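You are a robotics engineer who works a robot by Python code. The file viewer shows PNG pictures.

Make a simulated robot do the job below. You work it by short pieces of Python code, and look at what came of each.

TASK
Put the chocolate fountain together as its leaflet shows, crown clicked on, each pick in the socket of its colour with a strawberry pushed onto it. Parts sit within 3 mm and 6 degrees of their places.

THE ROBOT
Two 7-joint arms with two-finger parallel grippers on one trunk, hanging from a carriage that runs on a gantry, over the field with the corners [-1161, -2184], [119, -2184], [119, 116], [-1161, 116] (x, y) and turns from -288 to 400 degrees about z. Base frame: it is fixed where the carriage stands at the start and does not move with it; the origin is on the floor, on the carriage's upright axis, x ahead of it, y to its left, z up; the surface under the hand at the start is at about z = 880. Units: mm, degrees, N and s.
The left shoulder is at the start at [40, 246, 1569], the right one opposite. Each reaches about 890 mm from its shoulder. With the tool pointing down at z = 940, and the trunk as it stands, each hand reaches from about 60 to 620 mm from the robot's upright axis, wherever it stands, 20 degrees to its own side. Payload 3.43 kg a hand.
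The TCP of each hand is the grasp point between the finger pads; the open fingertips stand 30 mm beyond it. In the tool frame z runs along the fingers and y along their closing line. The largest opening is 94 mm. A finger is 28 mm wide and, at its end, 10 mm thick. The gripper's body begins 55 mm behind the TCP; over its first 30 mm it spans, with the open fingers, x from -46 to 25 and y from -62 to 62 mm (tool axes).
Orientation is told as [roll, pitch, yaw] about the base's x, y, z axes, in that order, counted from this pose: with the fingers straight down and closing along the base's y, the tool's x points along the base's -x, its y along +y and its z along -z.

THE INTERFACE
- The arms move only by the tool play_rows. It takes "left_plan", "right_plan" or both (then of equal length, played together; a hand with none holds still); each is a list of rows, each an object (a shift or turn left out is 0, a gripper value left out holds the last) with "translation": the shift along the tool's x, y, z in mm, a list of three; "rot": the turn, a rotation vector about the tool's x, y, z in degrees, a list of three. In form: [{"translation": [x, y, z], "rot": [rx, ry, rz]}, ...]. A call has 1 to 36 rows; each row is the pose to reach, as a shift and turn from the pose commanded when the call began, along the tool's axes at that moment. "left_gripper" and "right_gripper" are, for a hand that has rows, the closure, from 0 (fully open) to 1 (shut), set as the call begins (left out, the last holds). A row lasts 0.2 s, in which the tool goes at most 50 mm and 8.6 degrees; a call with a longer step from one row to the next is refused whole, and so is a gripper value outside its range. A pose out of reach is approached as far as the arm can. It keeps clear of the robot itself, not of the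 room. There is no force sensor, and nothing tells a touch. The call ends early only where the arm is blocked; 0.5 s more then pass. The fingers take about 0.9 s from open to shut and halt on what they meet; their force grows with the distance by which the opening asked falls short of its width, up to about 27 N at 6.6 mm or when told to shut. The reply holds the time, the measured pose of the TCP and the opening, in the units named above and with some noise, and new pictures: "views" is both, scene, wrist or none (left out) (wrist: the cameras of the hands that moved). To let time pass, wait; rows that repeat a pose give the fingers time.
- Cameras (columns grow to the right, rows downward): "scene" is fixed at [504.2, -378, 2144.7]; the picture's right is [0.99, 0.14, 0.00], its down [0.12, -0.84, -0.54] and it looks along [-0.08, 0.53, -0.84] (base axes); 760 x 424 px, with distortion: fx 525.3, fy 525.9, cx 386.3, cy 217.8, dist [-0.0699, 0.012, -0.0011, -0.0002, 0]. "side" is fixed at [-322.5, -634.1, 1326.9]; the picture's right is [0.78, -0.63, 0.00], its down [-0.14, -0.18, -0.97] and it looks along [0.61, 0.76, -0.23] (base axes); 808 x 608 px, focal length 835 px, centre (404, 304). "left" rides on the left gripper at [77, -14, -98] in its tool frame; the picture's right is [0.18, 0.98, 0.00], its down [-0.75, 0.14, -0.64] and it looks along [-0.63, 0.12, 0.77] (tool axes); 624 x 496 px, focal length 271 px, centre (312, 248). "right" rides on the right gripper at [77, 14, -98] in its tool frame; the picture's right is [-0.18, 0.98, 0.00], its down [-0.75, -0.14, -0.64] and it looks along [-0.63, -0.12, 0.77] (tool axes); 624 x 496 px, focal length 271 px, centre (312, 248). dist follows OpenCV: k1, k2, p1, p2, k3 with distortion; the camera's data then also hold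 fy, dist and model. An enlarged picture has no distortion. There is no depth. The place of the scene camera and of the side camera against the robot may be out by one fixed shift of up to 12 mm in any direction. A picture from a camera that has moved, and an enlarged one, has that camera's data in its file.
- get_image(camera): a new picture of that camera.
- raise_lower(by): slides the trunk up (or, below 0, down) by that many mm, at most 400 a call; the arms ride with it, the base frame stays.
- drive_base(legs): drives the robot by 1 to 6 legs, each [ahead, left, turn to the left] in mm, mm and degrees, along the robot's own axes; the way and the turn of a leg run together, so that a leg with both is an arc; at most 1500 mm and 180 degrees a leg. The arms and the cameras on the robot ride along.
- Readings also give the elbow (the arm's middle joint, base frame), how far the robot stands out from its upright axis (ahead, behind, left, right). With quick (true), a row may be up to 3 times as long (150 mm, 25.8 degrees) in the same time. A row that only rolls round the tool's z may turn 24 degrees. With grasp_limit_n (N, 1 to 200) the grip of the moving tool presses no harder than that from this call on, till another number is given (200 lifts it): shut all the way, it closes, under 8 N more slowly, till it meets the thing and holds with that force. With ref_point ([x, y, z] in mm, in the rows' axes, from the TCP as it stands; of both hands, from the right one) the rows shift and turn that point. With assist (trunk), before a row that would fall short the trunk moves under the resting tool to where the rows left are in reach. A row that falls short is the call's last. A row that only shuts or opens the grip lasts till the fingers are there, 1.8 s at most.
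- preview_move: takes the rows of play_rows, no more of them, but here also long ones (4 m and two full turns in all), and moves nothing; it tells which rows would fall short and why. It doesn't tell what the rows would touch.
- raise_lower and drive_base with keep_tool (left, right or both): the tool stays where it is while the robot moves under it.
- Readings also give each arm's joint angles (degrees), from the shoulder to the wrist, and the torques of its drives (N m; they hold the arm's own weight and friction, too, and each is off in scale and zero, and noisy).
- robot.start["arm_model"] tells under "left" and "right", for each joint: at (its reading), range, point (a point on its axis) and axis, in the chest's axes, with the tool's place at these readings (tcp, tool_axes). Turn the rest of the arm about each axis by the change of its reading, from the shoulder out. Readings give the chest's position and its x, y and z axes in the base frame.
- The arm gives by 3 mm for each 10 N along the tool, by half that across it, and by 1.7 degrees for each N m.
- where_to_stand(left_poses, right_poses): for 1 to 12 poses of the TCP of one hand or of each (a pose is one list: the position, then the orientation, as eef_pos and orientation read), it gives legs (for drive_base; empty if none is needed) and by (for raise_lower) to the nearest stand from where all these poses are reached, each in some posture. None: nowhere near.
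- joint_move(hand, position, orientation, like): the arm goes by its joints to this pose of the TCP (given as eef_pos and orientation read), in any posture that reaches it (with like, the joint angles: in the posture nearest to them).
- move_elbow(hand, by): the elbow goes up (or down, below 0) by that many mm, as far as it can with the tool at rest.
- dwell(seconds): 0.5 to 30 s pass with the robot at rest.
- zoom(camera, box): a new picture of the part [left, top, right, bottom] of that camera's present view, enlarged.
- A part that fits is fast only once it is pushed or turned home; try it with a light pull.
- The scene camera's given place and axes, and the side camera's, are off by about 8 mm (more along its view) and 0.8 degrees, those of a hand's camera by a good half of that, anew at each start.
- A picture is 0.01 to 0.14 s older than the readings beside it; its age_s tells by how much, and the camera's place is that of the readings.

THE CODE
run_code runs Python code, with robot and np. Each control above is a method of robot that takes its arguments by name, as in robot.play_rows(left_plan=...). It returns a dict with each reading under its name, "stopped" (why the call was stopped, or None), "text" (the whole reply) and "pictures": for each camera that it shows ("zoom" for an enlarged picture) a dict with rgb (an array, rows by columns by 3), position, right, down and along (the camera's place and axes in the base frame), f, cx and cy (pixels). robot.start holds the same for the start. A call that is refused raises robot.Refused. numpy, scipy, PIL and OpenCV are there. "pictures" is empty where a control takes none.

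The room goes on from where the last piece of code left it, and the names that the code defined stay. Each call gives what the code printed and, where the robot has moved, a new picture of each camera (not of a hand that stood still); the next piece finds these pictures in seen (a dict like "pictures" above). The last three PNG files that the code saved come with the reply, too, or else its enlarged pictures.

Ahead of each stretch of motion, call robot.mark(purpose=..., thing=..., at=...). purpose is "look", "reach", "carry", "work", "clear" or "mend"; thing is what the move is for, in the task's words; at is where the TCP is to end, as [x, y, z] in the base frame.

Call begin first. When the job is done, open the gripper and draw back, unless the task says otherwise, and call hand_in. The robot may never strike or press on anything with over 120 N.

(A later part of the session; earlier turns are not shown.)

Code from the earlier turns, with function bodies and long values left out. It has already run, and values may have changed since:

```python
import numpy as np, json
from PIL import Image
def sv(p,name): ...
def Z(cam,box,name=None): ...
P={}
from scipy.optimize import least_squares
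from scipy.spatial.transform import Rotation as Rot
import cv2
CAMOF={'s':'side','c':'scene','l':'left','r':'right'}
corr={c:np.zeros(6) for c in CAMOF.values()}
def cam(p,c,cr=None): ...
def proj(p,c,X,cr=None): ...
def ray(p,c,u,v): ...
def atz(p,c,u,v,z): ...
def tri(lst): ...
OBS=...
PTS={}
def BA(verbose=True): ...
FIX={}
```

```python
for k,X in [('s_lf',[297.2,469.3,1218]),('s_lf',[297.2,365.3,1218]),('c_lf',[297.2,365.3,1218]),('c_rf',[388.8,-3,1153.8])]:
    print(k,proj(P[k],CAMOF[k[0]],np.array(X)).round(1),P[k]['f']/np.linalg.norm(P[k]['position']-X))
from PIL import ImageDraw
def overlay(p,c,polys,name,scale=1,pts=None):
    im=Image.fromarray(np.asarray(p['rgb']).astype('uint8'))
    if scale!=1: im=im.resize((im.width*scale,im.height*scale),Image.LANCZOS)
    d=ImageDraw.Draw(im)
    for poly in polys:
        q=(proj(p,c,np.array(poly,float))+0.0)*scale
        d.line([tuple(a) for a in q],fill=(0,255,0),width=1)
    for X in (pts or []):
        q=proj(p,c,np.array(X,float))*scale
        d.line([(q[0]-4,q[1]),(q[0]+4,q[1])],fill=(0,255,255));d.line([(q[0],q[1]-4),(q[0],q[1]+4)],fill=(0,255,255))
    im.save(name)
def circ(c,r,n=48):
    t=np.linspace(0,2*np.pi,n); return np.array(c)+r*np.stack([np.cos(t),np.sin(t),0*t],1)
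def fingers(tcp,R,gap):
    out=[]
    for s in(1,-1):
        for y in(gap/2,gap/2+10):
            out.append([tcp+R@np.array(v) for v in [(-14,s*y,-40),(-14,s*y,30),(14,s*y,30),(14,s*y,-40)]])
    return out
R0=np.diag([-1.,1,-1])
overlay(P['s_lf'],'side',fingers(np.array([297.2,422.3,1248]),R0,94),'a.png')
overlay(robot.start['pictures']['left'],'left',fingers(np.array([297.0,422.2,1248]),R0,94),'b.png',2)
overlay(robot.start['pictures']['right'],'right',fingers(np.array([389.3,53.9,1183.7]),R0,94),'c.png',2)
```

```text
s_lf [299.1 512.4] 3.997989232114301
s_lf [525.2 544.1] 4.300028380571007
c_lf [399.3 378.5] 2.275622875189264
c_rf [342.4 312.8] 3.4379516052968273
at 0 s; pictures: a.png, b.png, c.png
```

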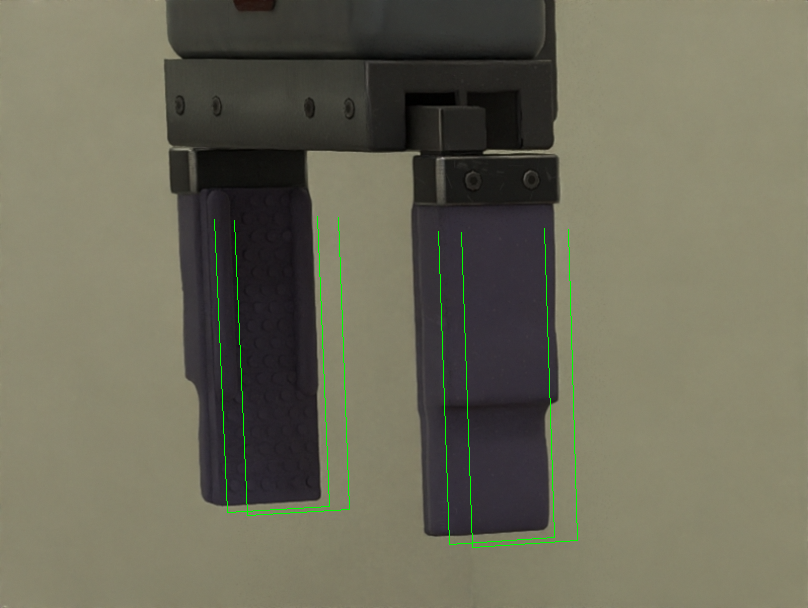

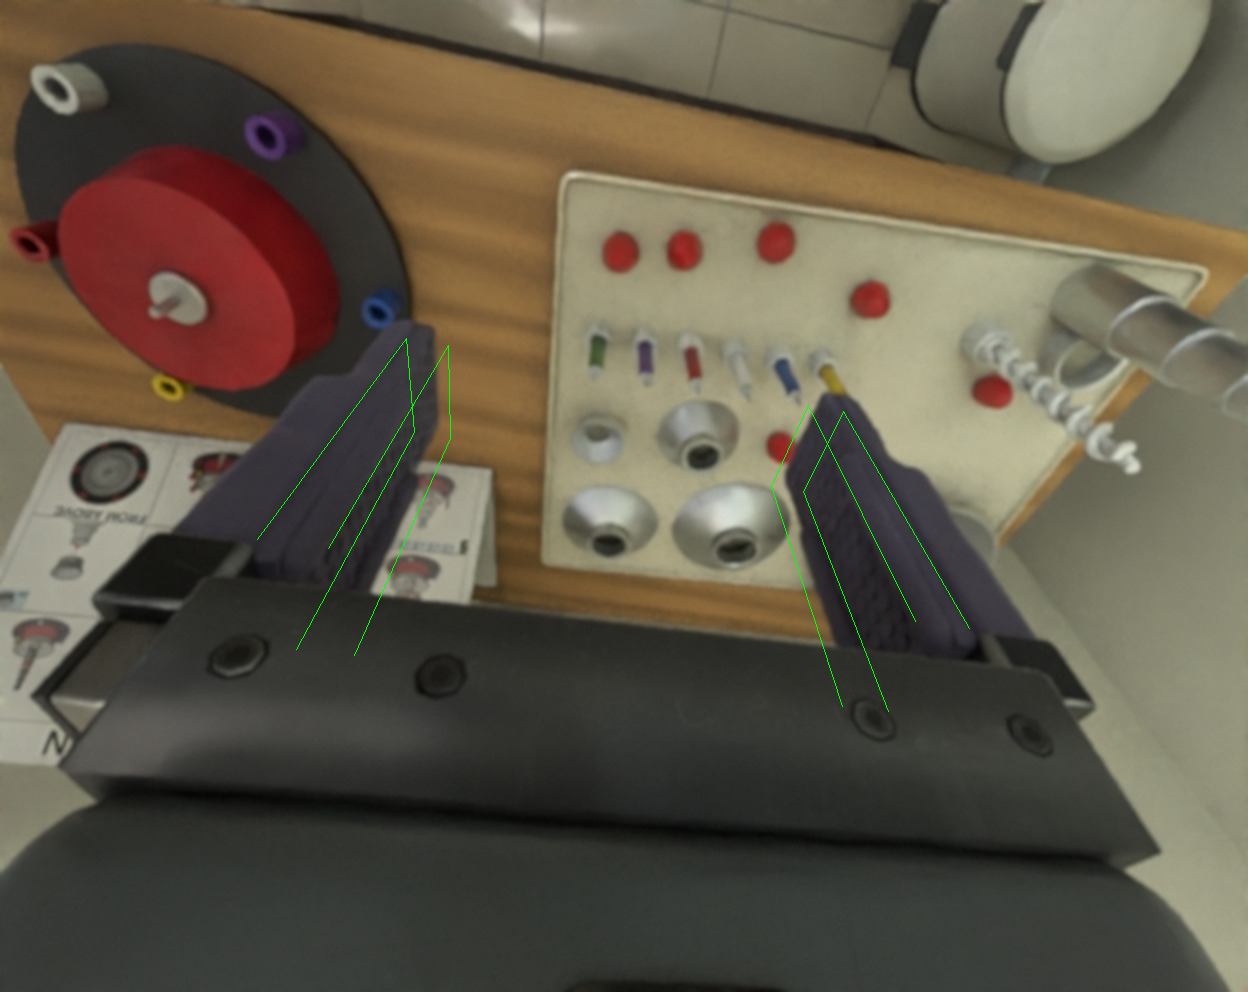

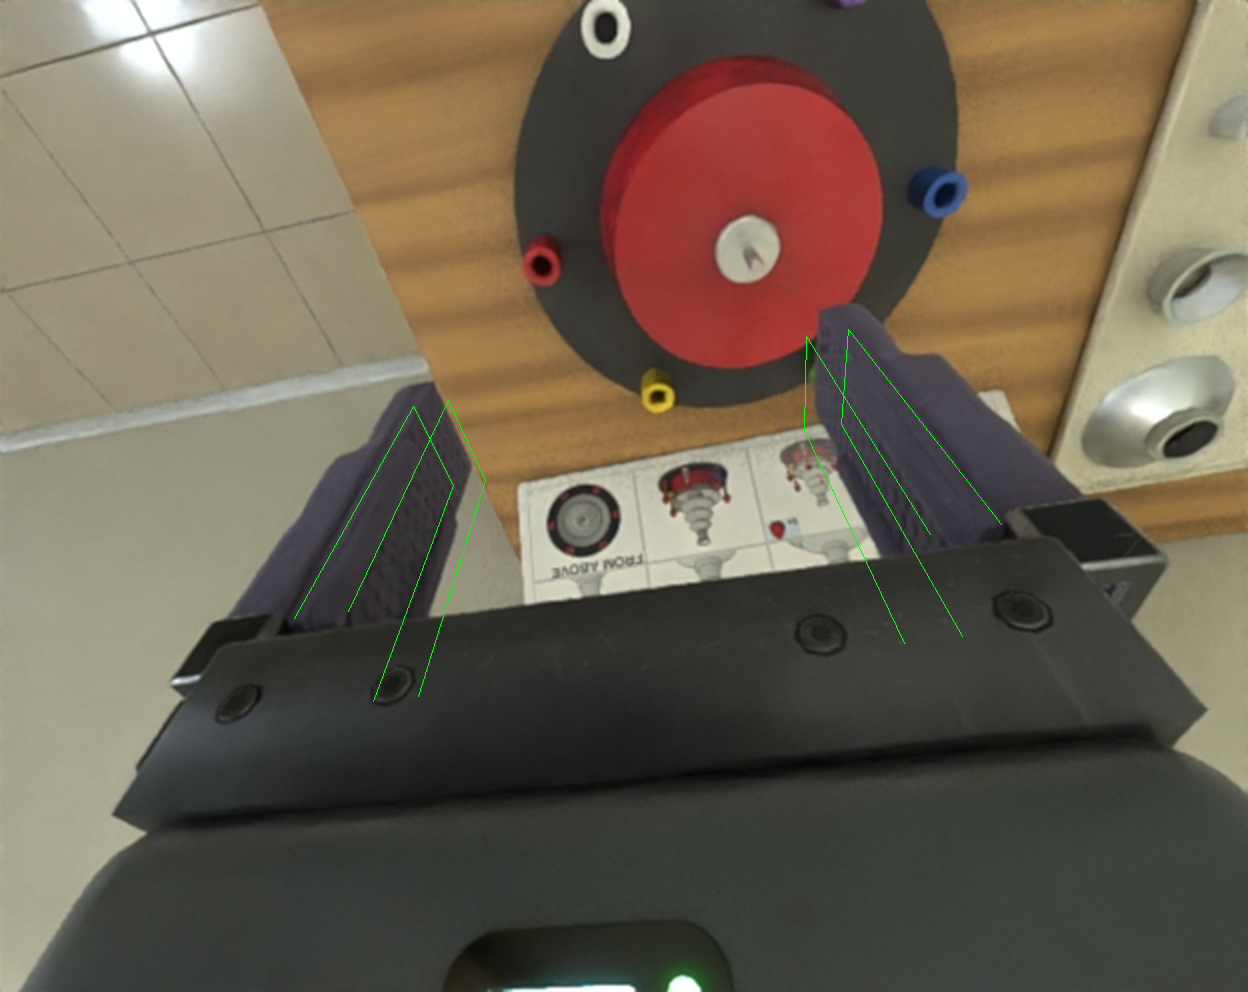

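```python
P['l_f1']=Z('left',[150,140,280,243]);P['l_f2']=Z('left',[350,175,480,278])
P['r_f1']=Z('right',[150,170,280,273]);P['r_f2']=Z('right',[370,135,500,238])
def gam(p,g=0.6):
    return (255*(np.asarray(p['rgb'])/255.)**g).astype('uint8')
Image.fromarray(np.hstack([gam(P['l_f1']),gam(P['l_f2'])])).save('a.png')
Image.fromarray(np.hstack([gam(P['r_f1']),gam(P['r_f2'])])).save('b.png')
P['s_lh']=Z('side',[185,0,345,130])
Image.fromarray(gam(P['s_lh'])).save('c.png')
sc=robot.start['pictures']['scene']
def atz_d(u,v,z):
    K=np.array([[sc['f'],0,sc['cx']],[0,sc['fy'],sc['cy']],[0,0,1]])
    x,y=cv2.undistortPoints(np.array([[[u,v]]],float),K,sc['dist'])[0,0]
    pos,R=cam(sc,'scene'); d=R@np.array([x,y,1]); return pos+d*(z-pos[2])/d[2]
for n,a in dict(skirt=(312,158,0),stove_fr=(229,139,900),stove_br=(277,22,900),table_nl=(294,402,880),table_fl=(371,87,880),table_fr=(537,106,880),table_nr=(537,420,880),leaf_b1=(452,252,880),leaf_b2=(446,409,880),bin=(342,150,500)).items(): print(n,atz_d(*a).round())
```

```text
skirt [-141. 1279.    0.]
stove_fr [-143.  618.  900.]
stove_br [-148. 1200.  900.]
table_nl [ 251. -124.  880.]
table_fl [255. 931. 880.]
table_fr [816. 930. 880.]
table_nr [819. -80. 880.]
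leaf_b1 [583. 335. 880.]
leaf_b2 [607. -85. 880.]
bin [122. 951. 500.]
at 0 s; pictures: a.png, b.png, c.png
```

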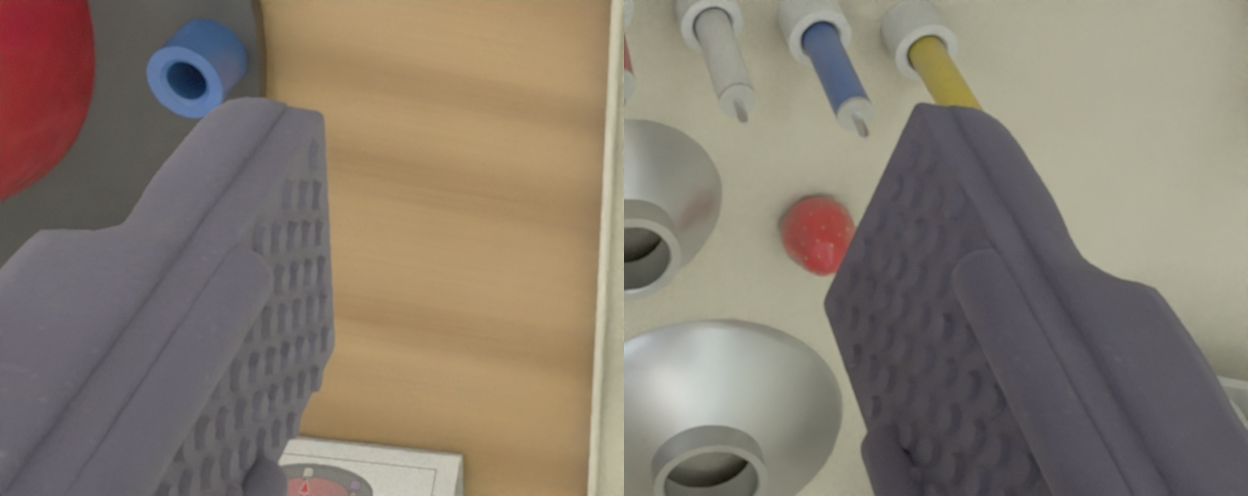

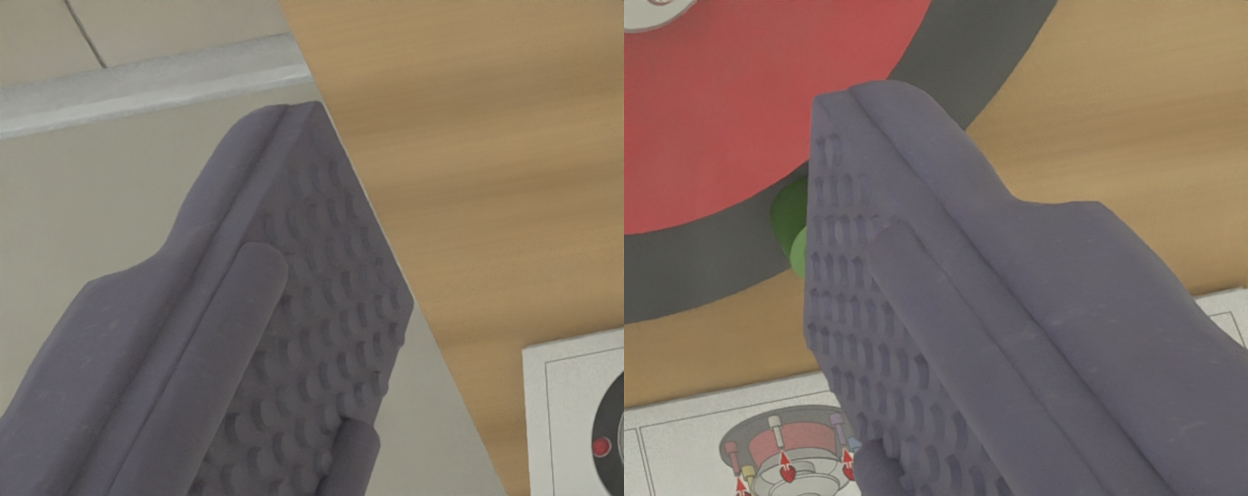

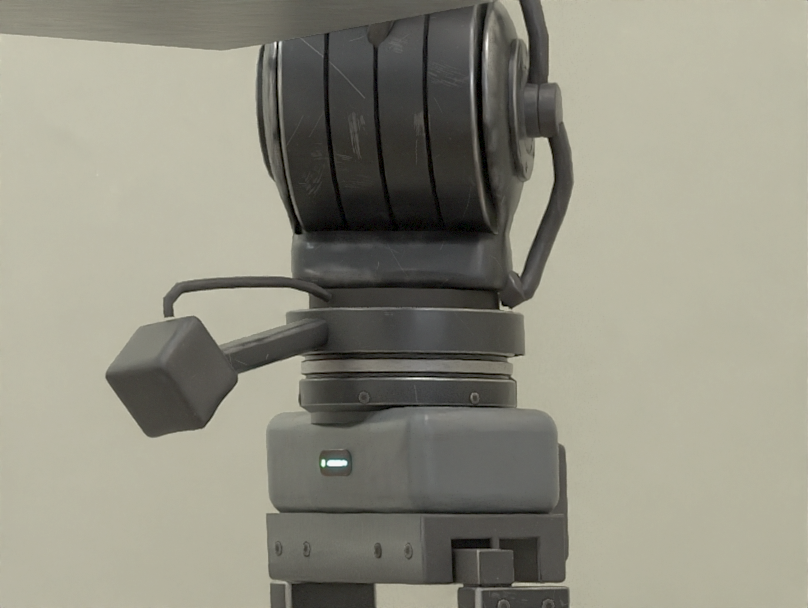

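```python
def Rof(o): return Rot.from_euler('xyz',o,degrees=True).as_matrix()@R0
def oof(R): return Rot.from_matrix(R@R0.T).as_euler('xyz',degrees=True)
CAMT={'left':np.array([77,-14,-98.]),'right':np.array([77,14,-98.])}
for h in('left','right'):
    p=robot.start['pictures'][h]; print(h,R0.T@(p['position']-np.array(robot.start[h+'_eef_pos'])), (R0.T@np.array([p['right'],p['down'],p['along']]).T).T.round(4))
TL0=(np.array([297.0,422.2,1248.0]),R0); TR0=(np.array([389.3,53.9,1183.7]),R0)
# tool-attached observations: (pic,u,v,(tcp,R),gap,sx,sy,outer,sigma_mm)
TOBS=[('l_f1',323,112,TL0,94,1,-1,0,.4),('l_f1',334,345,TL0,94,-1,-1,0,.5),('l_f2',294,103,TL0,94,1,1,0,.4),('l_f2',200,301,TL0,94,-1,1,0,.4),
('r_f1',319,101,TR0,94,1,-1,0,.4),('r_f1',414,301,TR0,94,-1,-1,0,.4),('r_f2',189,96,TR0,94,1,1,0,.4),('r_f2',181,338,TR0,94,-1,1,0,.5),
('s_lf',268,502,TL0,94,0,1,0,.8),('s_lf',494,532,TL0,94,0,-1,1,.8),('c_lf',386,372,TL0,94,0,-1,1,1),('c_rf',319,305,TR0,94,0,-1,1,1)]
G=np.array([14,0,30,10.,0])  # half width, inner offset, tip z, thickness, x centre
def BA(verbose=True):
    global G,COV
    names=[n for n in OBS if len(OBS[n])>1]
    cs=list(corr)
    x0=np.concatenate([np.concatenate([corr[c] for c in cs]),np.zeros(3),G]+[PTS.get(n,tri(OBS[n])) for n in names])
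    def res(x,show=False):
        r=[]
        sh=x[24:27]; g=x[27:32]
        for i,c in enumerate(cs):
            cr=x[6*i:6*i+6]
            if c in('scene','side'):
                p=robot.start['pictures'][c];R=np.array([p['right'],p['down'],p['along']]).T
                r+=list((cr[:3]-R.T@sh)/np.array([4,4,7]))+list(cr[3:]/0.5)
            else: r+=list(cr[:3]/np.array([2.5,2.5,3.5]))+list(cr[3:]/0.3)
        r+=list(sh/6)
        r+=list((g-[14,1,30,10,0])/np.array([1,2,1,1,.5]))
        for k,u,v,(t,R),gap,sx,sy,ou,sg in TOBS:
            c=CAMOF[k[0]];p=P[k]
            X=t+R@np.array([g[4]+sx*g[0],sy*(gap/2+g[1]+ou*g[3]),g[2]])
            e=proj(p,c,X,x[6*cs.index(c):6*cs.index(c)+6])-[u,v]
            dist=np.linalg.norm(X-p['position']); sig=sg*p['f']/dist
            r+=list(e/sig)
            if show and np.linalg.norm(e/sig)>1.5: print('  T',k,e.round(1),(e*dist/p['f']).round(1))
        for j,n in enumerate(names):
            X=x[32+3*j:35+3*j]
            if n in FIX: r+=list((X-FIX[n][0])/FIX[n][1])
            for k,u,v in OBS[n]:
                c=CAMOF[k[0]];p=P[k]
                e=proj(p,c,X,x[6*cs.index(c):6*cs.index(c)+6])-[u,v]
                dist=np.linalg.norm(X-p['position'])
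                sig=np.hypot(1.0,0.35*p['f']/dist) 
                r+=list(e/sig)
                if show and np.linalg.norm(e/sig)>1.8: print('  ',n,k,e.round(1),(e*dist/p['f']).round(1))
        return np.array(r)
    s=least_squares(res,x0,loss='soft_l1',f_scale=2)
    for i,c in enumerate(cs): corr[c]=s.x[6*i:6*i+6]
    G=s.x[27:32]
    cov=np.linalg.inv(s.jac.T@s.jac); sd=np.sqrt(np.diag(cov))
    for j,n in enumerate(names):
        PTS[n]=s.x[32+3*j:35+3*j]
        if verbose: print(n,PTS[n].round(1),sd[32+3*j:35+3*j].round(1))
    res(s.x,True)
    for c in cs: print(c,corr[c].round(2))
    print('G',G.round(1),'cost',s.cost)
BA()
```

```text
left [ 76.5 -14.5 -97. ] [[ 0.1834  0.983   0.0012]
 [-0.7536  0.1413 -0.642 ]
 [-0.6312  0.1169  0.7667]]
right [ 78.8  12.9 -97. ] [[-1.831e-01  9.831e-01  9.000e-04]
 [-7.533e-01 -1.397e-01 -6.427e-01]
 [-6.316e-01 -1.184e-01  7.662e-01]]
sock_white [312.8  59.3 918.1] [1.  0.7 1.7]
sock_red [418.5  -5.5 917.3] [1.1 0.8 1.9]
sock_yellow [527.5  53.4 917.7] [1.3 0.8 1.9]
sock_blue [424.9 242.6 916.5] [1.2 0.8 1.8]
sock_purple [315.8 183.4 918. ] [1.1 0.8 1.6]
pin [422.  118.8 981. ] [1.  0.6 1.6]
hub [421.5 118.3 955.7] [1.  0.6 1.7]
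tower_top [ 317.2  809.9 1094.9] [1.4 2.  1.7]
auger_top [ 365.9  747.9 1075. ] [1.3 1.9 1.7]
tierL [628.1 605.  922.4] [1.8 1.6 2.2]
tierM [645.1 465.5 922.2] [1.6 1.3 2.1]
tierS [511.3 534.1 922.3] [1.5 1.2 1.9]
crown [521.9 434.9 907.7] [1.4 1.1 1.9]
bowl_hub [621.9 798.4 915.1] [2.  2.4 2.5]
cap_green [421.8 419.8 961.2] [1.1 0.8 1.5]
cap_purple [420.1 460.  961.3] [1.2 0.9 1.5]
cap_red [418.  499.7 961.3] [1.2 1.  1.6]
cap_white [415.9 539.6 961.4] [1.2 1.1 1.6]
cap_blue [414.4 580.1 961.3] [1.3 1.2 1.7]
cap_yellow [412.2 619.9 960.7] [1.4 1.6 1.7]
side [12.6  -1.34  5.91 -0.13 -0.04  0.08]
scene [10.76  4.76 -1.96  0.13 -0.24 -0.66]
left [ 0.87  0.34  5.53 -0.25 -0.43 -0.02]
right [ 0.4   5.26  6.28 -0.15  0.05  0.46]
G [13.7  1.3 29.8  9.3  0.3] cost 19.368398151983744
at 0 s; pictures: none, as the robot has not moved
```

```python
def rz(k,xy,u,v):
    o,d=ray(P[k],CAMOF[k[0]],u,v); dh=d[:2]; t=(np.array(xy[:2])-o[:2])@dh/(dh@dh); X=o+t*d
    n=np.array([dh[1],-dh[0]])/np.linalg.norm(dh)
    return round(float((X[:2]-xy[:2])@n),1),round(float(X[2]),1)
def show(k,n,pts): print(n,[rz(k,PTS[n],*a) for a in pts])
show('s_tower','tower_top',[(216,55),(288,52),(214,160),(301,157),(215,265),(315,262),(215,381),(329,375),(223,527),(338,524)])
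show('s_tower','auger_top',[(417,106),(437,105),(404,135),(455,165),(407,187),(458,215),(421,433),(467,412),(421,480),(473,479),(411,487),(485,486),(413,540),(488,538)])
show('s_picks','cap_green',[(466,231),(506,231),(485,184),(480,215),(491,215),(469,405),(508,405),(452,412),(526,411),(453,478),(527,477)])
show('s_picks','crown',[(640,328),(803,328),(657,375),(787,375),(658,402),(785,402)])
show('s_picks','tierS',[(451,224),(572,222),(573,264),(638,338)])
show('s_picks','tierL',[(592,126),(737,124),(738,166)])
show('s_tiers','tierL',[(572,312)])
show('s_tiers','tierM',[(595,291),(693,290),(596,320),(693,319),(528,368),(760,366)])
show('s_tiers','bowl_hub',[(29,176),(391,167),(338,250),(159,184),(265,182)])
show('s_base','hub',[(199,186),(584,187),(175,325),(604,330),(344,170),(438,170),(345,185),(381,135),(402,135),(36,330),(747,345)])
show('s_base','sock_white',[(247,379),(315,378),(248,450),(314,449),(263,381),(299,381)])
OBS.update({'sb1':[('s_picks',276,405),('c_t2',112,296)],'sb2':[('s_picks',158,371),('c_t2',109,235)],'sb3':[('s_tower',540,525),('c_t2',158.5,59)],'sb4':[('s_tower',496,430),('c_t1',243.5,277)]})
for n in ['sb1','sb2','sb3','sb4']: PTS[n]=tri(OBS[n]); print(n,PTS[n].round(1))
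show('s_picks','sb1',[(276,404),(224,487),(328,485),(242,524),(311,523)])
# inner radii from above
for k,n,a in [('c_t2','tierL',[(514,133),(574,133)]),('c_t2','tierM',[(528,299),(584,299)]),('c_t2','tierS',[(344,194),(391,194)]),('c_t2','crown',[(346,338),(381,338)]),('c_t1','tower_top',[(116,57),(147,57)]),('c_t1','bowl_hub',[(494,297),(560,297),(502,312),(550,312)])]:
    q=[atz(P[k],'scene',u,v,PTS[n][2]) for u,v in a]; print(n,[round(np.linalg.norm(q[i]-q[i+1]),1) for i in range(0,len(q),2)])
P['s_leaf']=Z('side',[440,190,808,480])
print(tri([('s_base',343,122),('r_tray',358,377)]))
P['c_leaf']=Z('scene',[430,190,560,424])
P['s_leaf2']=Z('side',[470,200,790,470])
print('leaf top near',tri([('s_leaf2',720,104),('c_leaf',459,354)]),'bottom near',tri([('s_leaf2',553,584),('c_leaf',291,393)]))
```

```text
tower_top [(-14.5, 1094.2), (14.9, 1094.3), (-18.2, 1049.5), (17.5, 1049.0), (-20.8, 1004.2), (20.6, 1003.1), (-24.0, 953.4), (23.5, 952.9), (-24.9, 888.3), (23.4, 885.8)]
auger_top [(-3.9, 1074.8), (4.2, 1074.9), (-9.9, 1062.8), (10.3, 1049.1), (-9.9, 1040.6), (10.5, 1027.7), (-9.7, 933.6), (9.9, 941.8), (-10.8, 912.9), (10.9, 912.0), (-15.2, 910.1), (15.8, 908.6), (-15.6, 886.5), (16.0, 885.3)]
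cap_green [(-5.8, 961.4), (6.0, 961.2), (0.1, 975.7), (-1.6, 966.2), (1.7, 966.2), (-5.9, 907.5), (5.7, 907.2), (-11.0, 905.4), (11.1, 905.2), (-11.1, 884.7), (11.0, 884.4)]
crown [(-25.8, 908.5), (25.5, 908.1), (-20.6, 892.9), (20.4, 892.6), (-20.4, 884.0), (19.7, 883.7)]
tierS [(-19.9, 922.7), (19.9, 922.6), (20.0, 908.2), (41.2, 882.4)]
tierL [(-25.8, 922.4), (26.0, 922.7), (26.2, 907.1)]
tierL [(68.0, 884.0)]
tierM [(-23.0, 921.8), (23.0, 922.6), (-22.5, 907.6), (23.2, 908.5), (-54.6, 884.2), (54.9, 886.2)]
bowl_hub [(-98.6, 923.1), (97.2, 923.0), (67.6, 876.3), (-29.0, 915.6), (28.5, 915.2)]
hub [(-75.2, 948.6), (75.2, 952.8), (-84.6, 890.3), (85.0, 894.3), (-18.2, 955.2), (18.5, 956.3), (-17.7, 948.9), (-4.0, 969.9), (4.2, 970.2), (-139.8, 891.2), (139.9, 895.0)]
sock_white [(-12.3, 917.5), (11.8, 918.3), (-11.8, 890.1), (11.8, 891.0), (-6.6, 916.8), (6.2, 917.0)]
sb1 [351.5 425.2 920.2]
sb2 [341.1 473.9 920.6]
sb3 [349.8 632.5 920.6]
sb4 [406.9 780.  920.7]
sb1 [(-0.4, 920.8), (-16.1, 896.2), (13.9, 895.5), (-11.3, 884.7), (8.7, 884.1)]
tierL [np.float64(42.1)]
tierM [np.float64(37.4)]
tierS [np.float64(32.3)]
crown [np.float64(23.4)]
tower_top [np.float64(21.8)]
bowl_hub [np.float64(50.2), np.float64(36.3)]
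[593.89190862 330.70936148 883.57932925]
leaf top near [ 765.03458104  -82.98732027 1144.34588149] bottom near [614.34177905 -89.59487637 882.21651962]
at 0 s; pictures: 031_zoom.png, 032_zoom.png, 033_zoom.png
```

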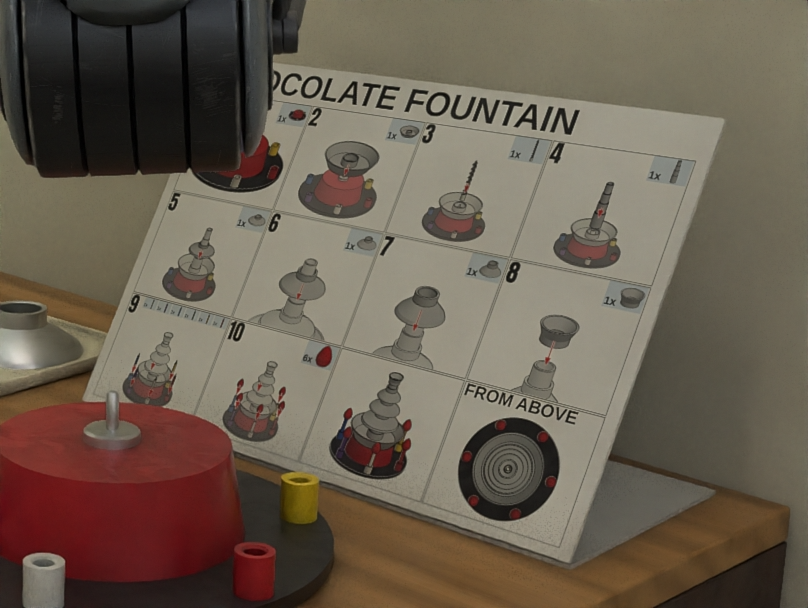

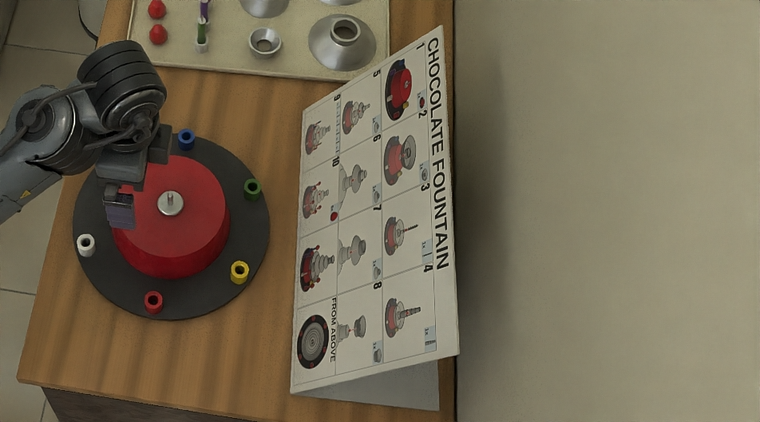

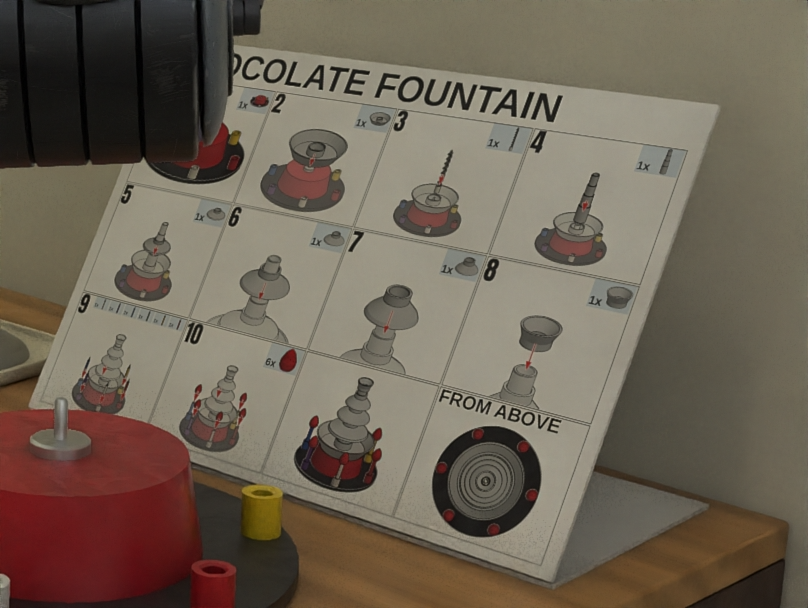

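```python
rs=[robot.get_image(camera='right') for i in range(8)]
print(rs[0].keys()); print(rs[0]['text'][:1500])
print(np.array([r['pictures']['right']['position'] for r in rs]))
AM=robot.start['arm_model']
def fk(h,q):
    m=AM[h]; R=np.eye(3); t=np.zeros(3); pts=[]
    for i in range(7):
        p=np.array(m['point'][i]);a=np.array(m['axis'][i]);a=a/np.linalg.norm(a)
        pts.append(R@p+t)
        Ri=Rot.from_rotvec(a*np.radians(q[i]-m['at'][i])).as_matrix()
        t=t+R@(p-Ri@p); R=R@Ri
    return R@np.array(m['tcp'])+t, R@np.array(m['tool_axes']).T, np.array(pts)
def ik(h,pos,R,q0,chest,head=0,w=0.02):
    Rc=Rot.from_euler('z',head,degrees=True).as_matrix()
    pl=Rc.T@(np.array(pos)-chest); Rl=Rc.T@R
    rg=np.array(AM[h]['range']); mid=rg.mean(1); half=(rg[:,1]-rg[:,0])/2
    def f(q):
        t,Rr,_=fk(h,q)
        return np.concatenate([(t-pl),Rot.from_matrix(Rr@Rl.T).as_rotvec()*200,w*(q-q0)*0.3,1.5*((q-mid)/half)**6])
    s=least_squares(f,np.clip(q0,rg[:,0]+.1,rg[:,1]-.1),bounds=(rg[:,0],rg[:,1]))
    pts=fk(h,s.x)[2]@Rc.T+chest
    return s.x,np.linalg.norm(s.fun[:6]),pts
def Rt(yaw=0,tilt=0,roll=0):
    # fingers lean forward (towards azimuth yaw) by tilt, camera on top/back; roll about the tool's z
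    return Rot.from_euler('z',yaw,degrees=True).as_matrix()@Rot.from_euler('y',-tilt,degrees=True).as_matrix()@R0@Rot.from_euler('z',roll,degrees=True).as_matrix()
print(Rt(0,55).round(2),oof(Rt(0,55)))
```

```text
dict_keys(['stopped', 'text', 'taken', 'pictures'])
taken
[[ 310.5   66.8 1280.7]
 [ 310.5   66.8 1280.7]
 [ 310.5   66.8 1280.7]
 [ 310.5   66.8 1280.7]
 [ 310.5   66.8 1280.7]
 [ 310.5   66.8 1280.7]
 [ 310.5   66.8 1280.7]
 [ 310.5   66.8 1280.7]]
[[-0.57  0.    0.82]
 [ 0.    1.    0.  ]
 [-0.82  0.   -0.57]] [  0. -55.   0.]
at 0 s; pictures: none, as the robot has not moved
```

```python
C=np.array([421.6,118.4])
def tcp_for(pt,R,local): return np.array(pt,float)-R@np.array(local,float)
def keyposes():
    K=[]
    R=Rt(35,25);K.append(('bowl pick',tcp_for([622,798,905],R,[0,0,20]),R))
    R=Rt(-20,25);K.append(('bowl put',tcp_for([*C,971],R,[0,0,20]),R))
    K.append(('auger pick',[366,748,1055],Rt(0)))
    K.append(('auger put',[*C,1127],Rt(0)))
    K.append(('tower pick',[317,810,1080],Rt(0)))
    K.append(('tower high',[*C,1365],Rt(0)))
    R=Rt(15,55);K.append(('tL pick',tcp_for([628,605,917],R,[-8,0,20]),R))
    R=Rt(-20,55);K.append(('tL high',tcp_for([*C,1225],R,[-8,0,20]),R))
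    K.append(('tL put',tcp_for([*C,1035],R,[-8,0,20]),R))
    K.append(('crown pick',[522,435,920],Rt(0)))
    K.append(('crown put',[*C,1195],Rt(0)))
    K.append(('pick',[420,460,965],Rt(90)))
    K.append(('sb',[341,474,918],Rt(0)))
    for n,a in dict(white=28.5,red=88.5,yellow=148.5,green=-151.5,blue=-91.5,purple=-31.5).items():
        K.append((n,[*(C-123.5*np.array([np.cos(np.radians(a)),np.sin(np.radians(a))])),975],Rt(a if abs(a)<100 else a-np.sign(a)*180)))
    return K
for chest,head in [((119,116,1469),0),((119,116,1469),-15),((119,116,1420),0)]:
    print(chest,head); q=np.array(AM['left']['at'])
    for n,p,R in keyposes():
        q,e,pts=ik('left',p,R,q,np.array(chest),head)
        print(f'{n:11s}',q.round(),round(e,1),'elbow',pts[3].round())
```

```text
(119, 116, 1469) 0
bowl pick   [ 29.  53. -36.  41. -38. -19.  84.] 0.0 elbow [ 287.  621. 1289.]
bowl put    [ 19.  28. -72. 117. -37. -79.  93.] 0.0 elbow [ 273.  493. 1176.]
auger pick  [-52.  70.  40.  93. -77. -13.  77.] 0.0 elbow [  97.  688. 1391.]
auger put   [ 73.  19. -89. 113. -84. -11. 172.] 56.5 elbow [ 474.  445. 1371.]
tower pick  [ 51. 106. -89.  92. -53.   9.  79.] 0.0 elbow [ 109.  696. 1510.]
tower high  [124.  10. -95. 108. -84.  42. 172.] 74.9 elbow [ 442.  392. 1655.]
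tL pick     [  40.   62. -104.   81.   29.  -32.   96.] 0.0 elbow [ 273.  647. 1322.]
tL high     [-23.  -9. -71. 144.  84. -33. -73.] 21.5 elbow [  39.  281. 1161.]
tL put      [-21.  20. -63. 123.  51. -32. -13.] 0.0 elbow [  57.  454. 1158.]
crown pick  [ -2.   1.   3.  94.  38. -92. -40.] 0.0 elbow [ 179.  371. 1129.]
crown put   [  -2.    2.  -43.  134.   -0. -115.   43.] 66.0 elbow [ 170.  352. 1129.]
pick        [-19.   1.   9. 116.  28. -98.  54.] 0.0 elbow [  76.  372. 1139.]
sb          [-25. -11.  18. 115.  43. -87. -63.] 0.0 elbow [  42.  306. 1154.]
white       [   3.   10.  -74.  109.   28. -101.   75.] 0.0 elbow [ 184.  389. 1131.]
red         [  10.   -8.  -64.   87.   34. -100.  119.] 0.0 elbow [ 228.  290. 1144.]
yellow      [ 12. -10. -38.  82.  -3. -97.  11.] 0.0 elbow [ 249.  286. 1150.]
green       [   5.    0.  -32.   96.   16. -100.   44.] 0.0 elbow [ 214.  348. 1134.]
blue        [ -16.    5.  -20.  117.   -9. -100.  -62.] 0.0 elbow [  91.  379. 1136.]
purple      [-16.  21. -49. 124.   8. -97.  13.] 0.0 elbow [  89.  464. 1152.]
(119, 116, 1469) -15
bowl pick   [-10.  68. -19.  56. -30.  -9. 104.] 0.0 elbow [ 308.  643. 1332.]
bowl put    [ 19.  38. -73. 124. -34. -82. 106.] 0.0 elbow [ 365.  497. 1202.]
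auger pick  [ 18. 115. -92. 103. -17.  12. 100.] 0.0 elbow [ 267.  662. 1580.]
auger put   [ 57.  41. -75. 127. -84. -19. 172.] 76.5 elbow [ 501.  474. 1326.]
tower pick  [  31.  119. -105.   95.  -19.   20.   91.] 0.0 elbow [ 225.  663. 1585.]
tower high  [ 128.   26. -101.  117.  -84.   47.  172.] 105.8 elbow [ 499.  392. 1660.]
tL pick     [  28.   73. -106.   86.   42.  -36.  103.] 0.0 elbow [ 352.  635. 1353.]
tL high     [-28.  -5. -72. 144.  84. -14. -62.] 45.5 elbow [  62.  324. 1169.]
tL put      [-31.  20. -56. 126.  58. -24. -13.] 0.0 elbow [  98.  470. 1178.]
crown pick  [-10.  -2.  19. 102.  47. -92. -52.] 0.0 elbow [ 191.  351. 1130.]
crown put   [ -11.    7.  -33.  144.    0. -115.   48.] 64.6 elbow [ 190.  379. 1132.]
pick        [-27.  -4.  22. 121.  52. -97.  32.] 0.0 elbow [  96.  362. 1153.]
sb          [ -14.  -23.   45.  115.   81.  -84. -115.] 0.9 elbow [ 137.  250. 1153.]
white       [-34. -23. -40. 111.  84. -52. -17.] 29.3 elbow [  37.  237. 1204.]
red         [ -8. -23. -38.  90.  84. -67.  53.] 39.4 elbow [ 164.  204. 1164.]
yellow      [   7.    0.  -36.   94.   23. -100.   -4.] 0.0 elbow [ 279.  310. 1135.]
green       [  -4.    7.  -22.  107.   24. -101.   42.] 0.0 elbow [ 231.  370. 1130.]
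blue        [-28.   5.  -9. 125.  -2. -96. -64.] 0.0 elbow [  99.  401. 1157.]
purple      [-23.  29. -47. 129.  18. -93.  19.] 0.0 elbow [ 163.  508. 1177.]
(119, 116, 1420) 0
bowl pick   [ 25.  59. -31.  53. -44. -23.  89.] 0.0 elbow [ 264.  643. 1259.]
bowl put    [  4.  21. -52. 123. -43. -88.  80.] 0.0 elbow [ 202.  460. 1097.]
auger pick  [-60.  70.  54.  97. -83. -11.  80.] 0.0 elbow [  91.  690. 1359.]
auger put   [ 81.  19. -89. 115. -84.  -1. 172.] 68.1 elbow [ 486.  444. 1372.]
tower pick  [ 47. 111. -80.  95. -58.  11.  79.] 0.0 elbow [  95.  690. 1487.]
tower high  [134.   9. -97. 106. -84.  50. 172.] 65.0 elbow [ 405.  382. 1654.]
tL pick     [  46.   69. -105.   92.   26.  -35.   94.] 0.0 elbow [ 261.  667. 1308.]
tL high     [-30. -23. -75. 144.  84. -23. -88.] 39.4 elbow [  18.  202. 1155.]
tL put      [-24.  17. -62. 131.  55. -35. -25.] 0.0 elbow [  40.  432. 1109.]
crown pick  [  -3.    5.    1.  102.   31. -101.  -31.] 0.0 elbow [ 172.  395. 1082.]
crown put   [  -1.    1.  -43.  139.    0. -115.   43.] 90.5 elbow [ 175.  348. 1080.]
pick        [ -19.    1.   12.  124.   19. -106.   62.] 0.0 elbow [  77.  376. 1090.]
sb          [-30.  -4.  13. 124.  38. -95. -52.] 0.0 elbow [  16.  346. 1112.]
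white       [   0.    8.  -67.  116.   10. -109.   87.] 0.0 elbow [ 171.  381. 1081.]
red         [  11.   -7.  -63.   95.   23. -107.  129.] 0.0 elbow [ 237.  295. 1096.]
yellow      [  13.   -9.  -41.   89.    6. -105.    4.] 0.0 elbow [ 256.  287. 1103.]
green       [   6.    0.  -31.  102.   12. -108.   48.] 0.0 elbow [ 222.  349. 1086.]
blue        [ -15.    6.  -23.  123.   -2. -108.  -66.] 0.0 elbow [ 101.  383. 1086.]
purple      [ -16.   20.  -48.  131.    4. -105.   16.] 0.0 elbow [  89.  458. 1101.]
at 0 s; pictures: none, as the robot has not moved
```

```python
import time
def rod(a,th):
    K=np.array([[0,-a[2],a[1]],[a[2],0,-a[0]],[-a[1],a[0],0]]); return np.eye(3)+np.sin(th)*K+(1-np.cos(th))*K@K
MM={h:(np.array(AM[h]['point']),np.array(AM[h]['axis'])/np.linalg.norm(AM[h]['axis'],axis=1)[:,None],np.array(AM[h]['at']),np.array(AM[h]['tcp']),np.array(AM[h]['tool_axes']).T,np.array(AM[h]['range'])) for h in AM}
def fkj(h,q):
    Pn,A,at,tcp,TA,rg=MM[h]; R=np.eye(3); t=np.zeros(3); pts=np.zeros((7,3)); ax=np.zeros((7,3))
    for i in range(7):
        pts[i]=R@Pn[i]+t; ax[i]=R@A[i]
        Ri=rod(A[i],np.radians(q[i]-at[i])); t=t+R@(Pn[i]-Ri@Pn[i]); R=R@Ri
    T=R@tcp+t
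    J=np.vstack([np.cross(ax,T-pts).T,ax.T*200])
    return T,R@TA,pts,J
def ik2(h,pos,R,q0,chest,head=0,n=60,center=0.0):
    Rc=rod(np.array([0,0,1.]),np.radians(head)); pl=Rc.T@(np.array(pos)-chest); Rl=Rc.T@R
    rg=MM[h][5]; q=np.array(q0,float); mid=rg.mean(1); half=(rg[:,1]-rg[:,0])/2
    for it in range(n):
        T,Rr,pts,J=fkj(h,q)
        e=np.concatenate([pl-T,Rot.from_matrix(Rl@Rr.T).as_rotvec()*200])
        if np.linalg.norm(e)<0.2 and (center==0 or it>8): break
        free=np.ones(7)
        for k in range(2):
            Jf=J*free; Ji=Jf.T@np.linalg.inv(Jf@Jf.T+25*np.eye(6))
            dq=np.degrees(Ji@e)
            if center: dq+=free*((np.eye(7)-np.linalg.pinv(Jf)@Jf)@(-center*((q-mid)/half)**5))
            bad=((q>=rg[:,1]-1e-6)&(dq>0))|((q<=rg[:,0]+1e-6)&(dq<0))
            if not bad.any(): break
            free[bad]=0
        m=np.abs(dq).max()
        if m>25: dq*=25/m
        q=np.clip(q+dq,rg[:,0],rg[:,1])
    return q,np.linalg.norm(e),pts@Rc.T+chest
def margin(h,q): rg=MM[h][5]; return np.minimum(q-rg[:,0],rg[:,1]-q).min()
rng=np.random.default_rng(0)
def sols(h,p,R,chest,head=0,N=25):
    rg=MM[h][5]; S=[]
    for i in range(N):
        q,e,pts=ik2(h,p,R,rng.uniform(rg[:,0]*.8,rg[:,1]*.8),np.array(chest),head,n=40)
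        if e<1: S.append((q,pts[3]))
    return S
t0=time.time()
for chest,head in [((119,116,1469),0)]:
    print(chest,head)
    for n,p,R in keyposes():
        S=sols('left',p,R,chest,head)
        if not S: print(n,'none'); continue
        S.sort(key=lambda s:-margin('left',s[0]))
        z=[s[1][2] for s in S]
        print(f'{n:11s}',len(S),'best',S[0][0].round(),'elbow',S[0][1].round(),'z range',round(min(z)),round(max(z)))
print(time.time()-t0)
```

```text
(119, 116, 1469) 0
bowl pick   15 best [ 21.  23.  38.  48. -12. -54.   4.] elbow [ 291.  515. 1195.] z range 1193 1376
bowl put    14 best [ 25.  26. -75. 115. -55. -77. 113.] elbow [ 303.  482. 1185.] z range 1145 1303
auger pick  20 best [ 40. 100. -78.  98. -52.   3.  89.] elbow [ 144.  701. 1496.] z range 1143 1585
auger put   2 best [ 118.   -6. -130.  122.  -40.    4. -151.] elbow [ 464.  305. 1608.] z range 1608 1652
tower pick  16 best [ 33. 107. -77.  93. -46.  12.  83.] elbow [ 127.  695. 1532.] z range 1155 1570
tower high  2 best [ 167.   -2. -132.  127.  -11.   43. -140.] elbow [ 253.  330. 1794.] z range 1633 1794
tL pick     18 best [  5.  57. -51.  82.  20. -25.  73.] elbow [ 196.  632. 1266.] z range 1129 1358
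tL high none
tL put      11 best [-32.  13. -50. 124.  39. -28. -19.] elbow [  -3.  412. 1174.] z range 1156 1376
crown pick  11 best [ 57.  52. -96.  91. -57. -20. 124.] elbow [ 354.  609. 1339.] z range 1129 1339
crown put   1 best [ 145.  -16. -138.  127.  -13.   16. -141.] elbow [ 362.  248. 1717.] z range 1717 1717
pick        17 best [  72.   66. -119.  115.  -50.  -24. -138.] elbow [ 308.  661. 1406.] z range 1139 1451
sb          14 best [  4.  71. -54. 115. -50. -37. 111.] elbow [ 187.  674. 1336.] z range 1141 1413
white       10 best [  -2.    9.  -66.  109.    8. -101.   87.] elbow [ 159.  385. 1130.] z range 1130 1435
red         13 best [  9.  -7. -62.  88.  26. -99. 125.] elbow [ 223.  292. 1142.] z range 1140 1427
yellow      14 best [  74.   -4. -112.   73.  -66.  -10.  137.] elbow [ 477.  307. 1363.] z range 1150 1363
green       12 best [   3.   -3.  -24.   96.   -6. -100.   59.] elbow [ 205.  334. 1133.] z range 1133 1479
blue        15 best [  71.   30. -113.  113.  -65.  -28.   79.] elbow [ 445.  506. 1354.] z range 1136 1354
purple      8 best [-13.  24. -55. 123.  20. -97.   7.] elbow [ 107.  474. 1152.] z range 1152 1284
5.5004167556762695
at 0 s; pictures: none, as the robot has not moved
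```

```python
def shoulder(chest,head,h='left'): return np.array(chest)+rod(np.array([0,0,1.]),np.radians(head))@np.array([40,246.2 if h=='left' else -246.2,0])
def keyposes2(chest,head):
    s=shoulder(chest,head); az=lambda p:np.degrees(np.arctan2(p[1]-s[1],p[0]-s[0]))
    K=[]
    def add(n,pt,yaw,tilt,roll=180,loc=(0,0,20)):
        R=Rt(yaw,tilt,roll);K.append((n,tcp_for(pt,R,loc),R))
    a=az(C)-10
    add('bowl pick',[622,798,905],az([622,798])-5,35)
    add('bowl put',[*C,971],a,35)
    add('auger pick',[366,748,1058],az([366,748])-25,40)
    add('auger high',[*C,1180],a,40)
    add('tower pick',[317,810,1080],az([317,810])-25,50)
    add('tower high',[*C,1365],a,50)
    add('tower put',[*C,1152],a,50)
    add('tL pick',[628,605,917],10,55)
    add('tM pick',[645,465,917],0,55)
    add('tL high',[*C,1225],a,55)
    add('tL put',[*C,1035],a,55)
    add('crown pick',[522,435,895],-20,0)
    add('crown high',[*C,1190],a,0)
    add('pick',[420,460,950],-90,0)
    add('sb',[341,474,896],0,0)
    add('yellow',[527,53,975],-30,0)
    add('white',[313,59,975],30,0,0)
    return K
def bestsol(h,p,R,chest,head,N=8):
    rg=MM[h][5]; best=None
    seeds=[[20,50,-60,100,-30,-20,-90],[20,50,-60,100,-30,-20,90],[60,60,-100,110,-50,0,-90],[60,60,-100,110,-50,0,90],[0,20,-40,100,20,-70,0],[0,20,-40,100,20,-70,150],[0,20,-40,100,20,-70,-150]]
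    for q0 in seeds:
        q,e,pts=ik2(h,p,R,q0,np.array(chest),head,n=30,center=15)
        if e<1 and (best is None or margin(h,q)>margin(h,best[0])): best=(q,pts[3])
    return best
t0=time.time()
for chest,head in [((60,116,1569),0),((0,116,1569),0),((0,116,1500),0),((0,116,1569),-20),((-40,116,1500),-20),((0,116,1440),-20),((119,116,1569),0),((119,116,1500),0),((119,116,1620),0)]:
    out=[]
    for n,p,R in keyposes2(chest,head):
        b=bestsol('left',p,R,chest,head)
        out.append(f"{n}:{'--' if b is None else round(margin('left',b[0]))}")
    print(chest,head,' '.join(out))
print(time.time()-t0)
```

```text
(60, 116, 1569) 0 bowl pick:-- bowl put:45 auger pick:44 auger high:16 tower pick:47 tower high:-- tower put:18 tL pick:39 tM pick:48 tL high:9 tL put:36 crown pick:36 crown high:13 pick:29 sb:48 yellow:12 white:26
(0, 116, 1569) 0 bowl pick:-- bowl put:49 auger pick:50 auger high:24 tower pick:52 tower high:6 tower put:25 tL pick:-- tM pick:27 tL high:16 tL put:43 crown pick:29 crown high:13 pick:30 sb:45 yellow:4 white:21
(0, 116, 1500) 0 bowl pick:-- bowl put:43 auger pick:40 auger high:18 tower pick:41 tower high:5 tower put:17 tL pick:49 tM pick:56 tL high:10 tL put:33 crown pick:33 crown high:14 pick:27 sb:37 yellow:9 white:19
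(0, 116, 1569) -20 bowl pick:-- bowl put:43 auger pick:47 auger high:11 tower pick:38 tower high:-- tower put:14 tL pick:41 tM pick:50 tL high:5 tL put:37 crown pick:43 crown high:15 pick:27 sb:53 yellow:30 white:27
(-40, 116, 1500) -20 bowl pick:-- bowl put:35 auger pick:40 auger high:8 tower pick:40 tower high:-- tower put:9 tL pick:54 tM pick:64 tL high:1 tL put:28 crown pick:38 crown high:12 pick:29 sb:44 yellow:26 white:21
(0, 116, 1440) -20 bowl pick:43 bowl put:22 auger pick:29 auger high:-- tower pick:32 tower high:-- tower put:-- tL pick:62 tM pick:58 tL high:-- tL put:14 crown pick:34 crown high:11 pick:31 sb:29 yellow:22 white:16
(119, 116, 1569) 0 bowl pick:-- bowl put:41 auger pick:40 auger high:9 tower pick:40 tower high:-- tower put:13 tL pick:53 tM pick:57 tL high:3 tL put:28 crown pick:38 crown high:14 pick:27 sb:48 yellow:17 white:28
(119, 116, 1500) 0 bowl pick:44 bowl put:29 auger pick:29 auger high:1 tower pick:34 tower high:-- tower put:3 tL pick:64 tM pick:57 tL high:-- tL put:22 crown pick:36 crown high:15 pick:28 sb:35 yellow:17 white:16
(119, 116, 1620) 0 bowl pick:-- bowl put:40 auger pick:49 auger high:16 tower pick:41 tower high:-- tower put:21 tL pick:30 tM pick:40 tL high:11 tL put:30 crown pick:44 crown high:13 pick:38 sb:54 yellow:15 white:30
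11.342956304550171
at 0 s; pictures: none, as the robot has not moved
```

```python
SOCK_AZ=dict(white=208.5,red=268.5,yellow=328.5,green=28.5,blue=88.5,purple=148.5)
def keyposes3(chest,head,da=-10):
    s=shoulder(chest,head); az=lambda p:np.degrees(np.arctan2(p[1]-s[1],p[0]-s[0]))
    K=[]
    def add(n,pt,yaw,tilt,roll=180,loc=(0,0,20)):
        R=Rt(yaw,tilt,roll);K.append((n,tcp_for(pt,R,loc),R))
    a=az(C)+da
    add('bowl pick',[622,798,905],az([622,798])-5,35)
    add('aug pick',[366,748,990],az([366,748])-10,55)
    add('tow pick',[317,810,980],az([317,810])-15,55)
    add('tow high',[*C,1260],a,55)
    add('tL pick',[628,605,917],10,55)
    add('tM pick',[645,465,917],0,55)
    add('tL high',[*C,1210],a,55)
    add('tL put',[*C,1035],a,55)
    add('crown pick',[522,435,895],-20,0)
    add('crown high',[*C,1190],a,0)
    add('sb',[341,474,896],0,0)
    for n,b in SOCK_AZ.items():
        add(n,[*(C+123.5*np.array([np.cos(np.radians(b)),np.sin(np.radians(b))])),990],b,0)
    return K
t0=time.time()
for chest,head in [((0,116,1560),-20),((0,116,1560),-10),((-40,116,1540),-15),((40,116,1590),-10),((0,116,1440),-10),((40,116,1450),-10),((-40,116,1400),-15)]:
  for da in (-10,-35):
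    out=[]
    for n,p,R in keyposes3(chest,head,da):
        if da!=-10 and 'high' not in n and 'put' not in n: continue
        b=bestsol('left',p,R,chest,head)
        out.append(f"{n}:{'--' if b is None else round(margin('left',b[0]))}")
    print(chest,head,da,' '.join(out))
print(time.time()-t0)
```

```text
(0, 116, 1560) -20 -10 bowl pick:-- aug pick:48 tow pick:51 tow high:0 tL pick:45 tM pick:54 tL high:5 tL put:35 crown pick:43 crown high:14 sb:51 white:24 red:20 yellow:28 green:28 blue:27 purple:26
(0, 116, 1560) -20 -35 tow high:7 tL high:12 tL put:39 crown high:12
(0, 116, 1560) -10 -10 bowl pick:-- aug pick:47 tow pick:48 tow high:5 tL pick:36 tM pick:46 tL high:11 tL put:39 crown pick:37 crown high:16 sb:50 white:24 red:19 yellow:20 green:26 blue:24 purple:24
(0, 116, 1560) -10 -35 tow high:14 tL high:19 tL put:40 crown high:13
(-40, 116, 1540) -15 -10 bowl pick:-- aug pick:50 tow pick:50 tow high:6 tL pick:37 tM pick:47 tL high:10 tL put:37 crown pick:37 crown high:15 sb:49 white:24 red:19 yellow:24 green:26 blue:23 purple:21
(-40, 116, 1540) -15 -35 tow high:14 tL high:19 tL put:42 crown high:12
(40, 116, 1590) -10 -10 bowl pick:-- aug pick:44 tow pick:46 tow high:4 tL pick:34 tM pick:44 tL high:11 tL put:37 crown pick:42 crown high:17 sb:52 white:28 red:19 yellow:22 green:29 blue:27 purple:30
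(40, 116, 1590) -10 -35 tow high:12 tL high:18 tL put:36 crown high:13
(0, 116, 1440) -10 -10 bowl pick:33 aug pick:37 tow pick:44 tow high:-- tL pick:70 tM pick:63 tL high:-- tL put:18 crown pick:32 crown high:14 sb:34 white:17 red:14 yellow:21 green:17 blue:14 purple:9
(0, 116, 1440) -10 -35 tow high:5 tL high:7 tL put:26 crown high:13
(40, 116, 1450) -10 -10 bowl pick:45 aug pick:36 tow pick:42 tow high:-- tL pick:65 tM pick:58 tL high:-- tL put:16 crown pick:33 crown high:15 sb:30 white:16 red:13 yellow:21 green:18 blue:14 purple:8
(40, 116, 1450) -10 -35 tow high:-- tL high:2 tL put:23 crown high:14
(-40, 116, 1400) -15 -10 bowl pick:33 aug pick:33 tow pick:40 tow high:-- tL pick:67 tM pick:60 tL high:-- tL put:14 crown pick:28 crown high:12 sb:31 white:17 red:13 yellow:19 green:15 blue:12 purple:9
(-40, 116, 1400) -15 -35 tow high:5 tL high:7 tL put:23 crown high:11
12.334925889968872
at 0 s; pictures: none, as the robot has not moved
```

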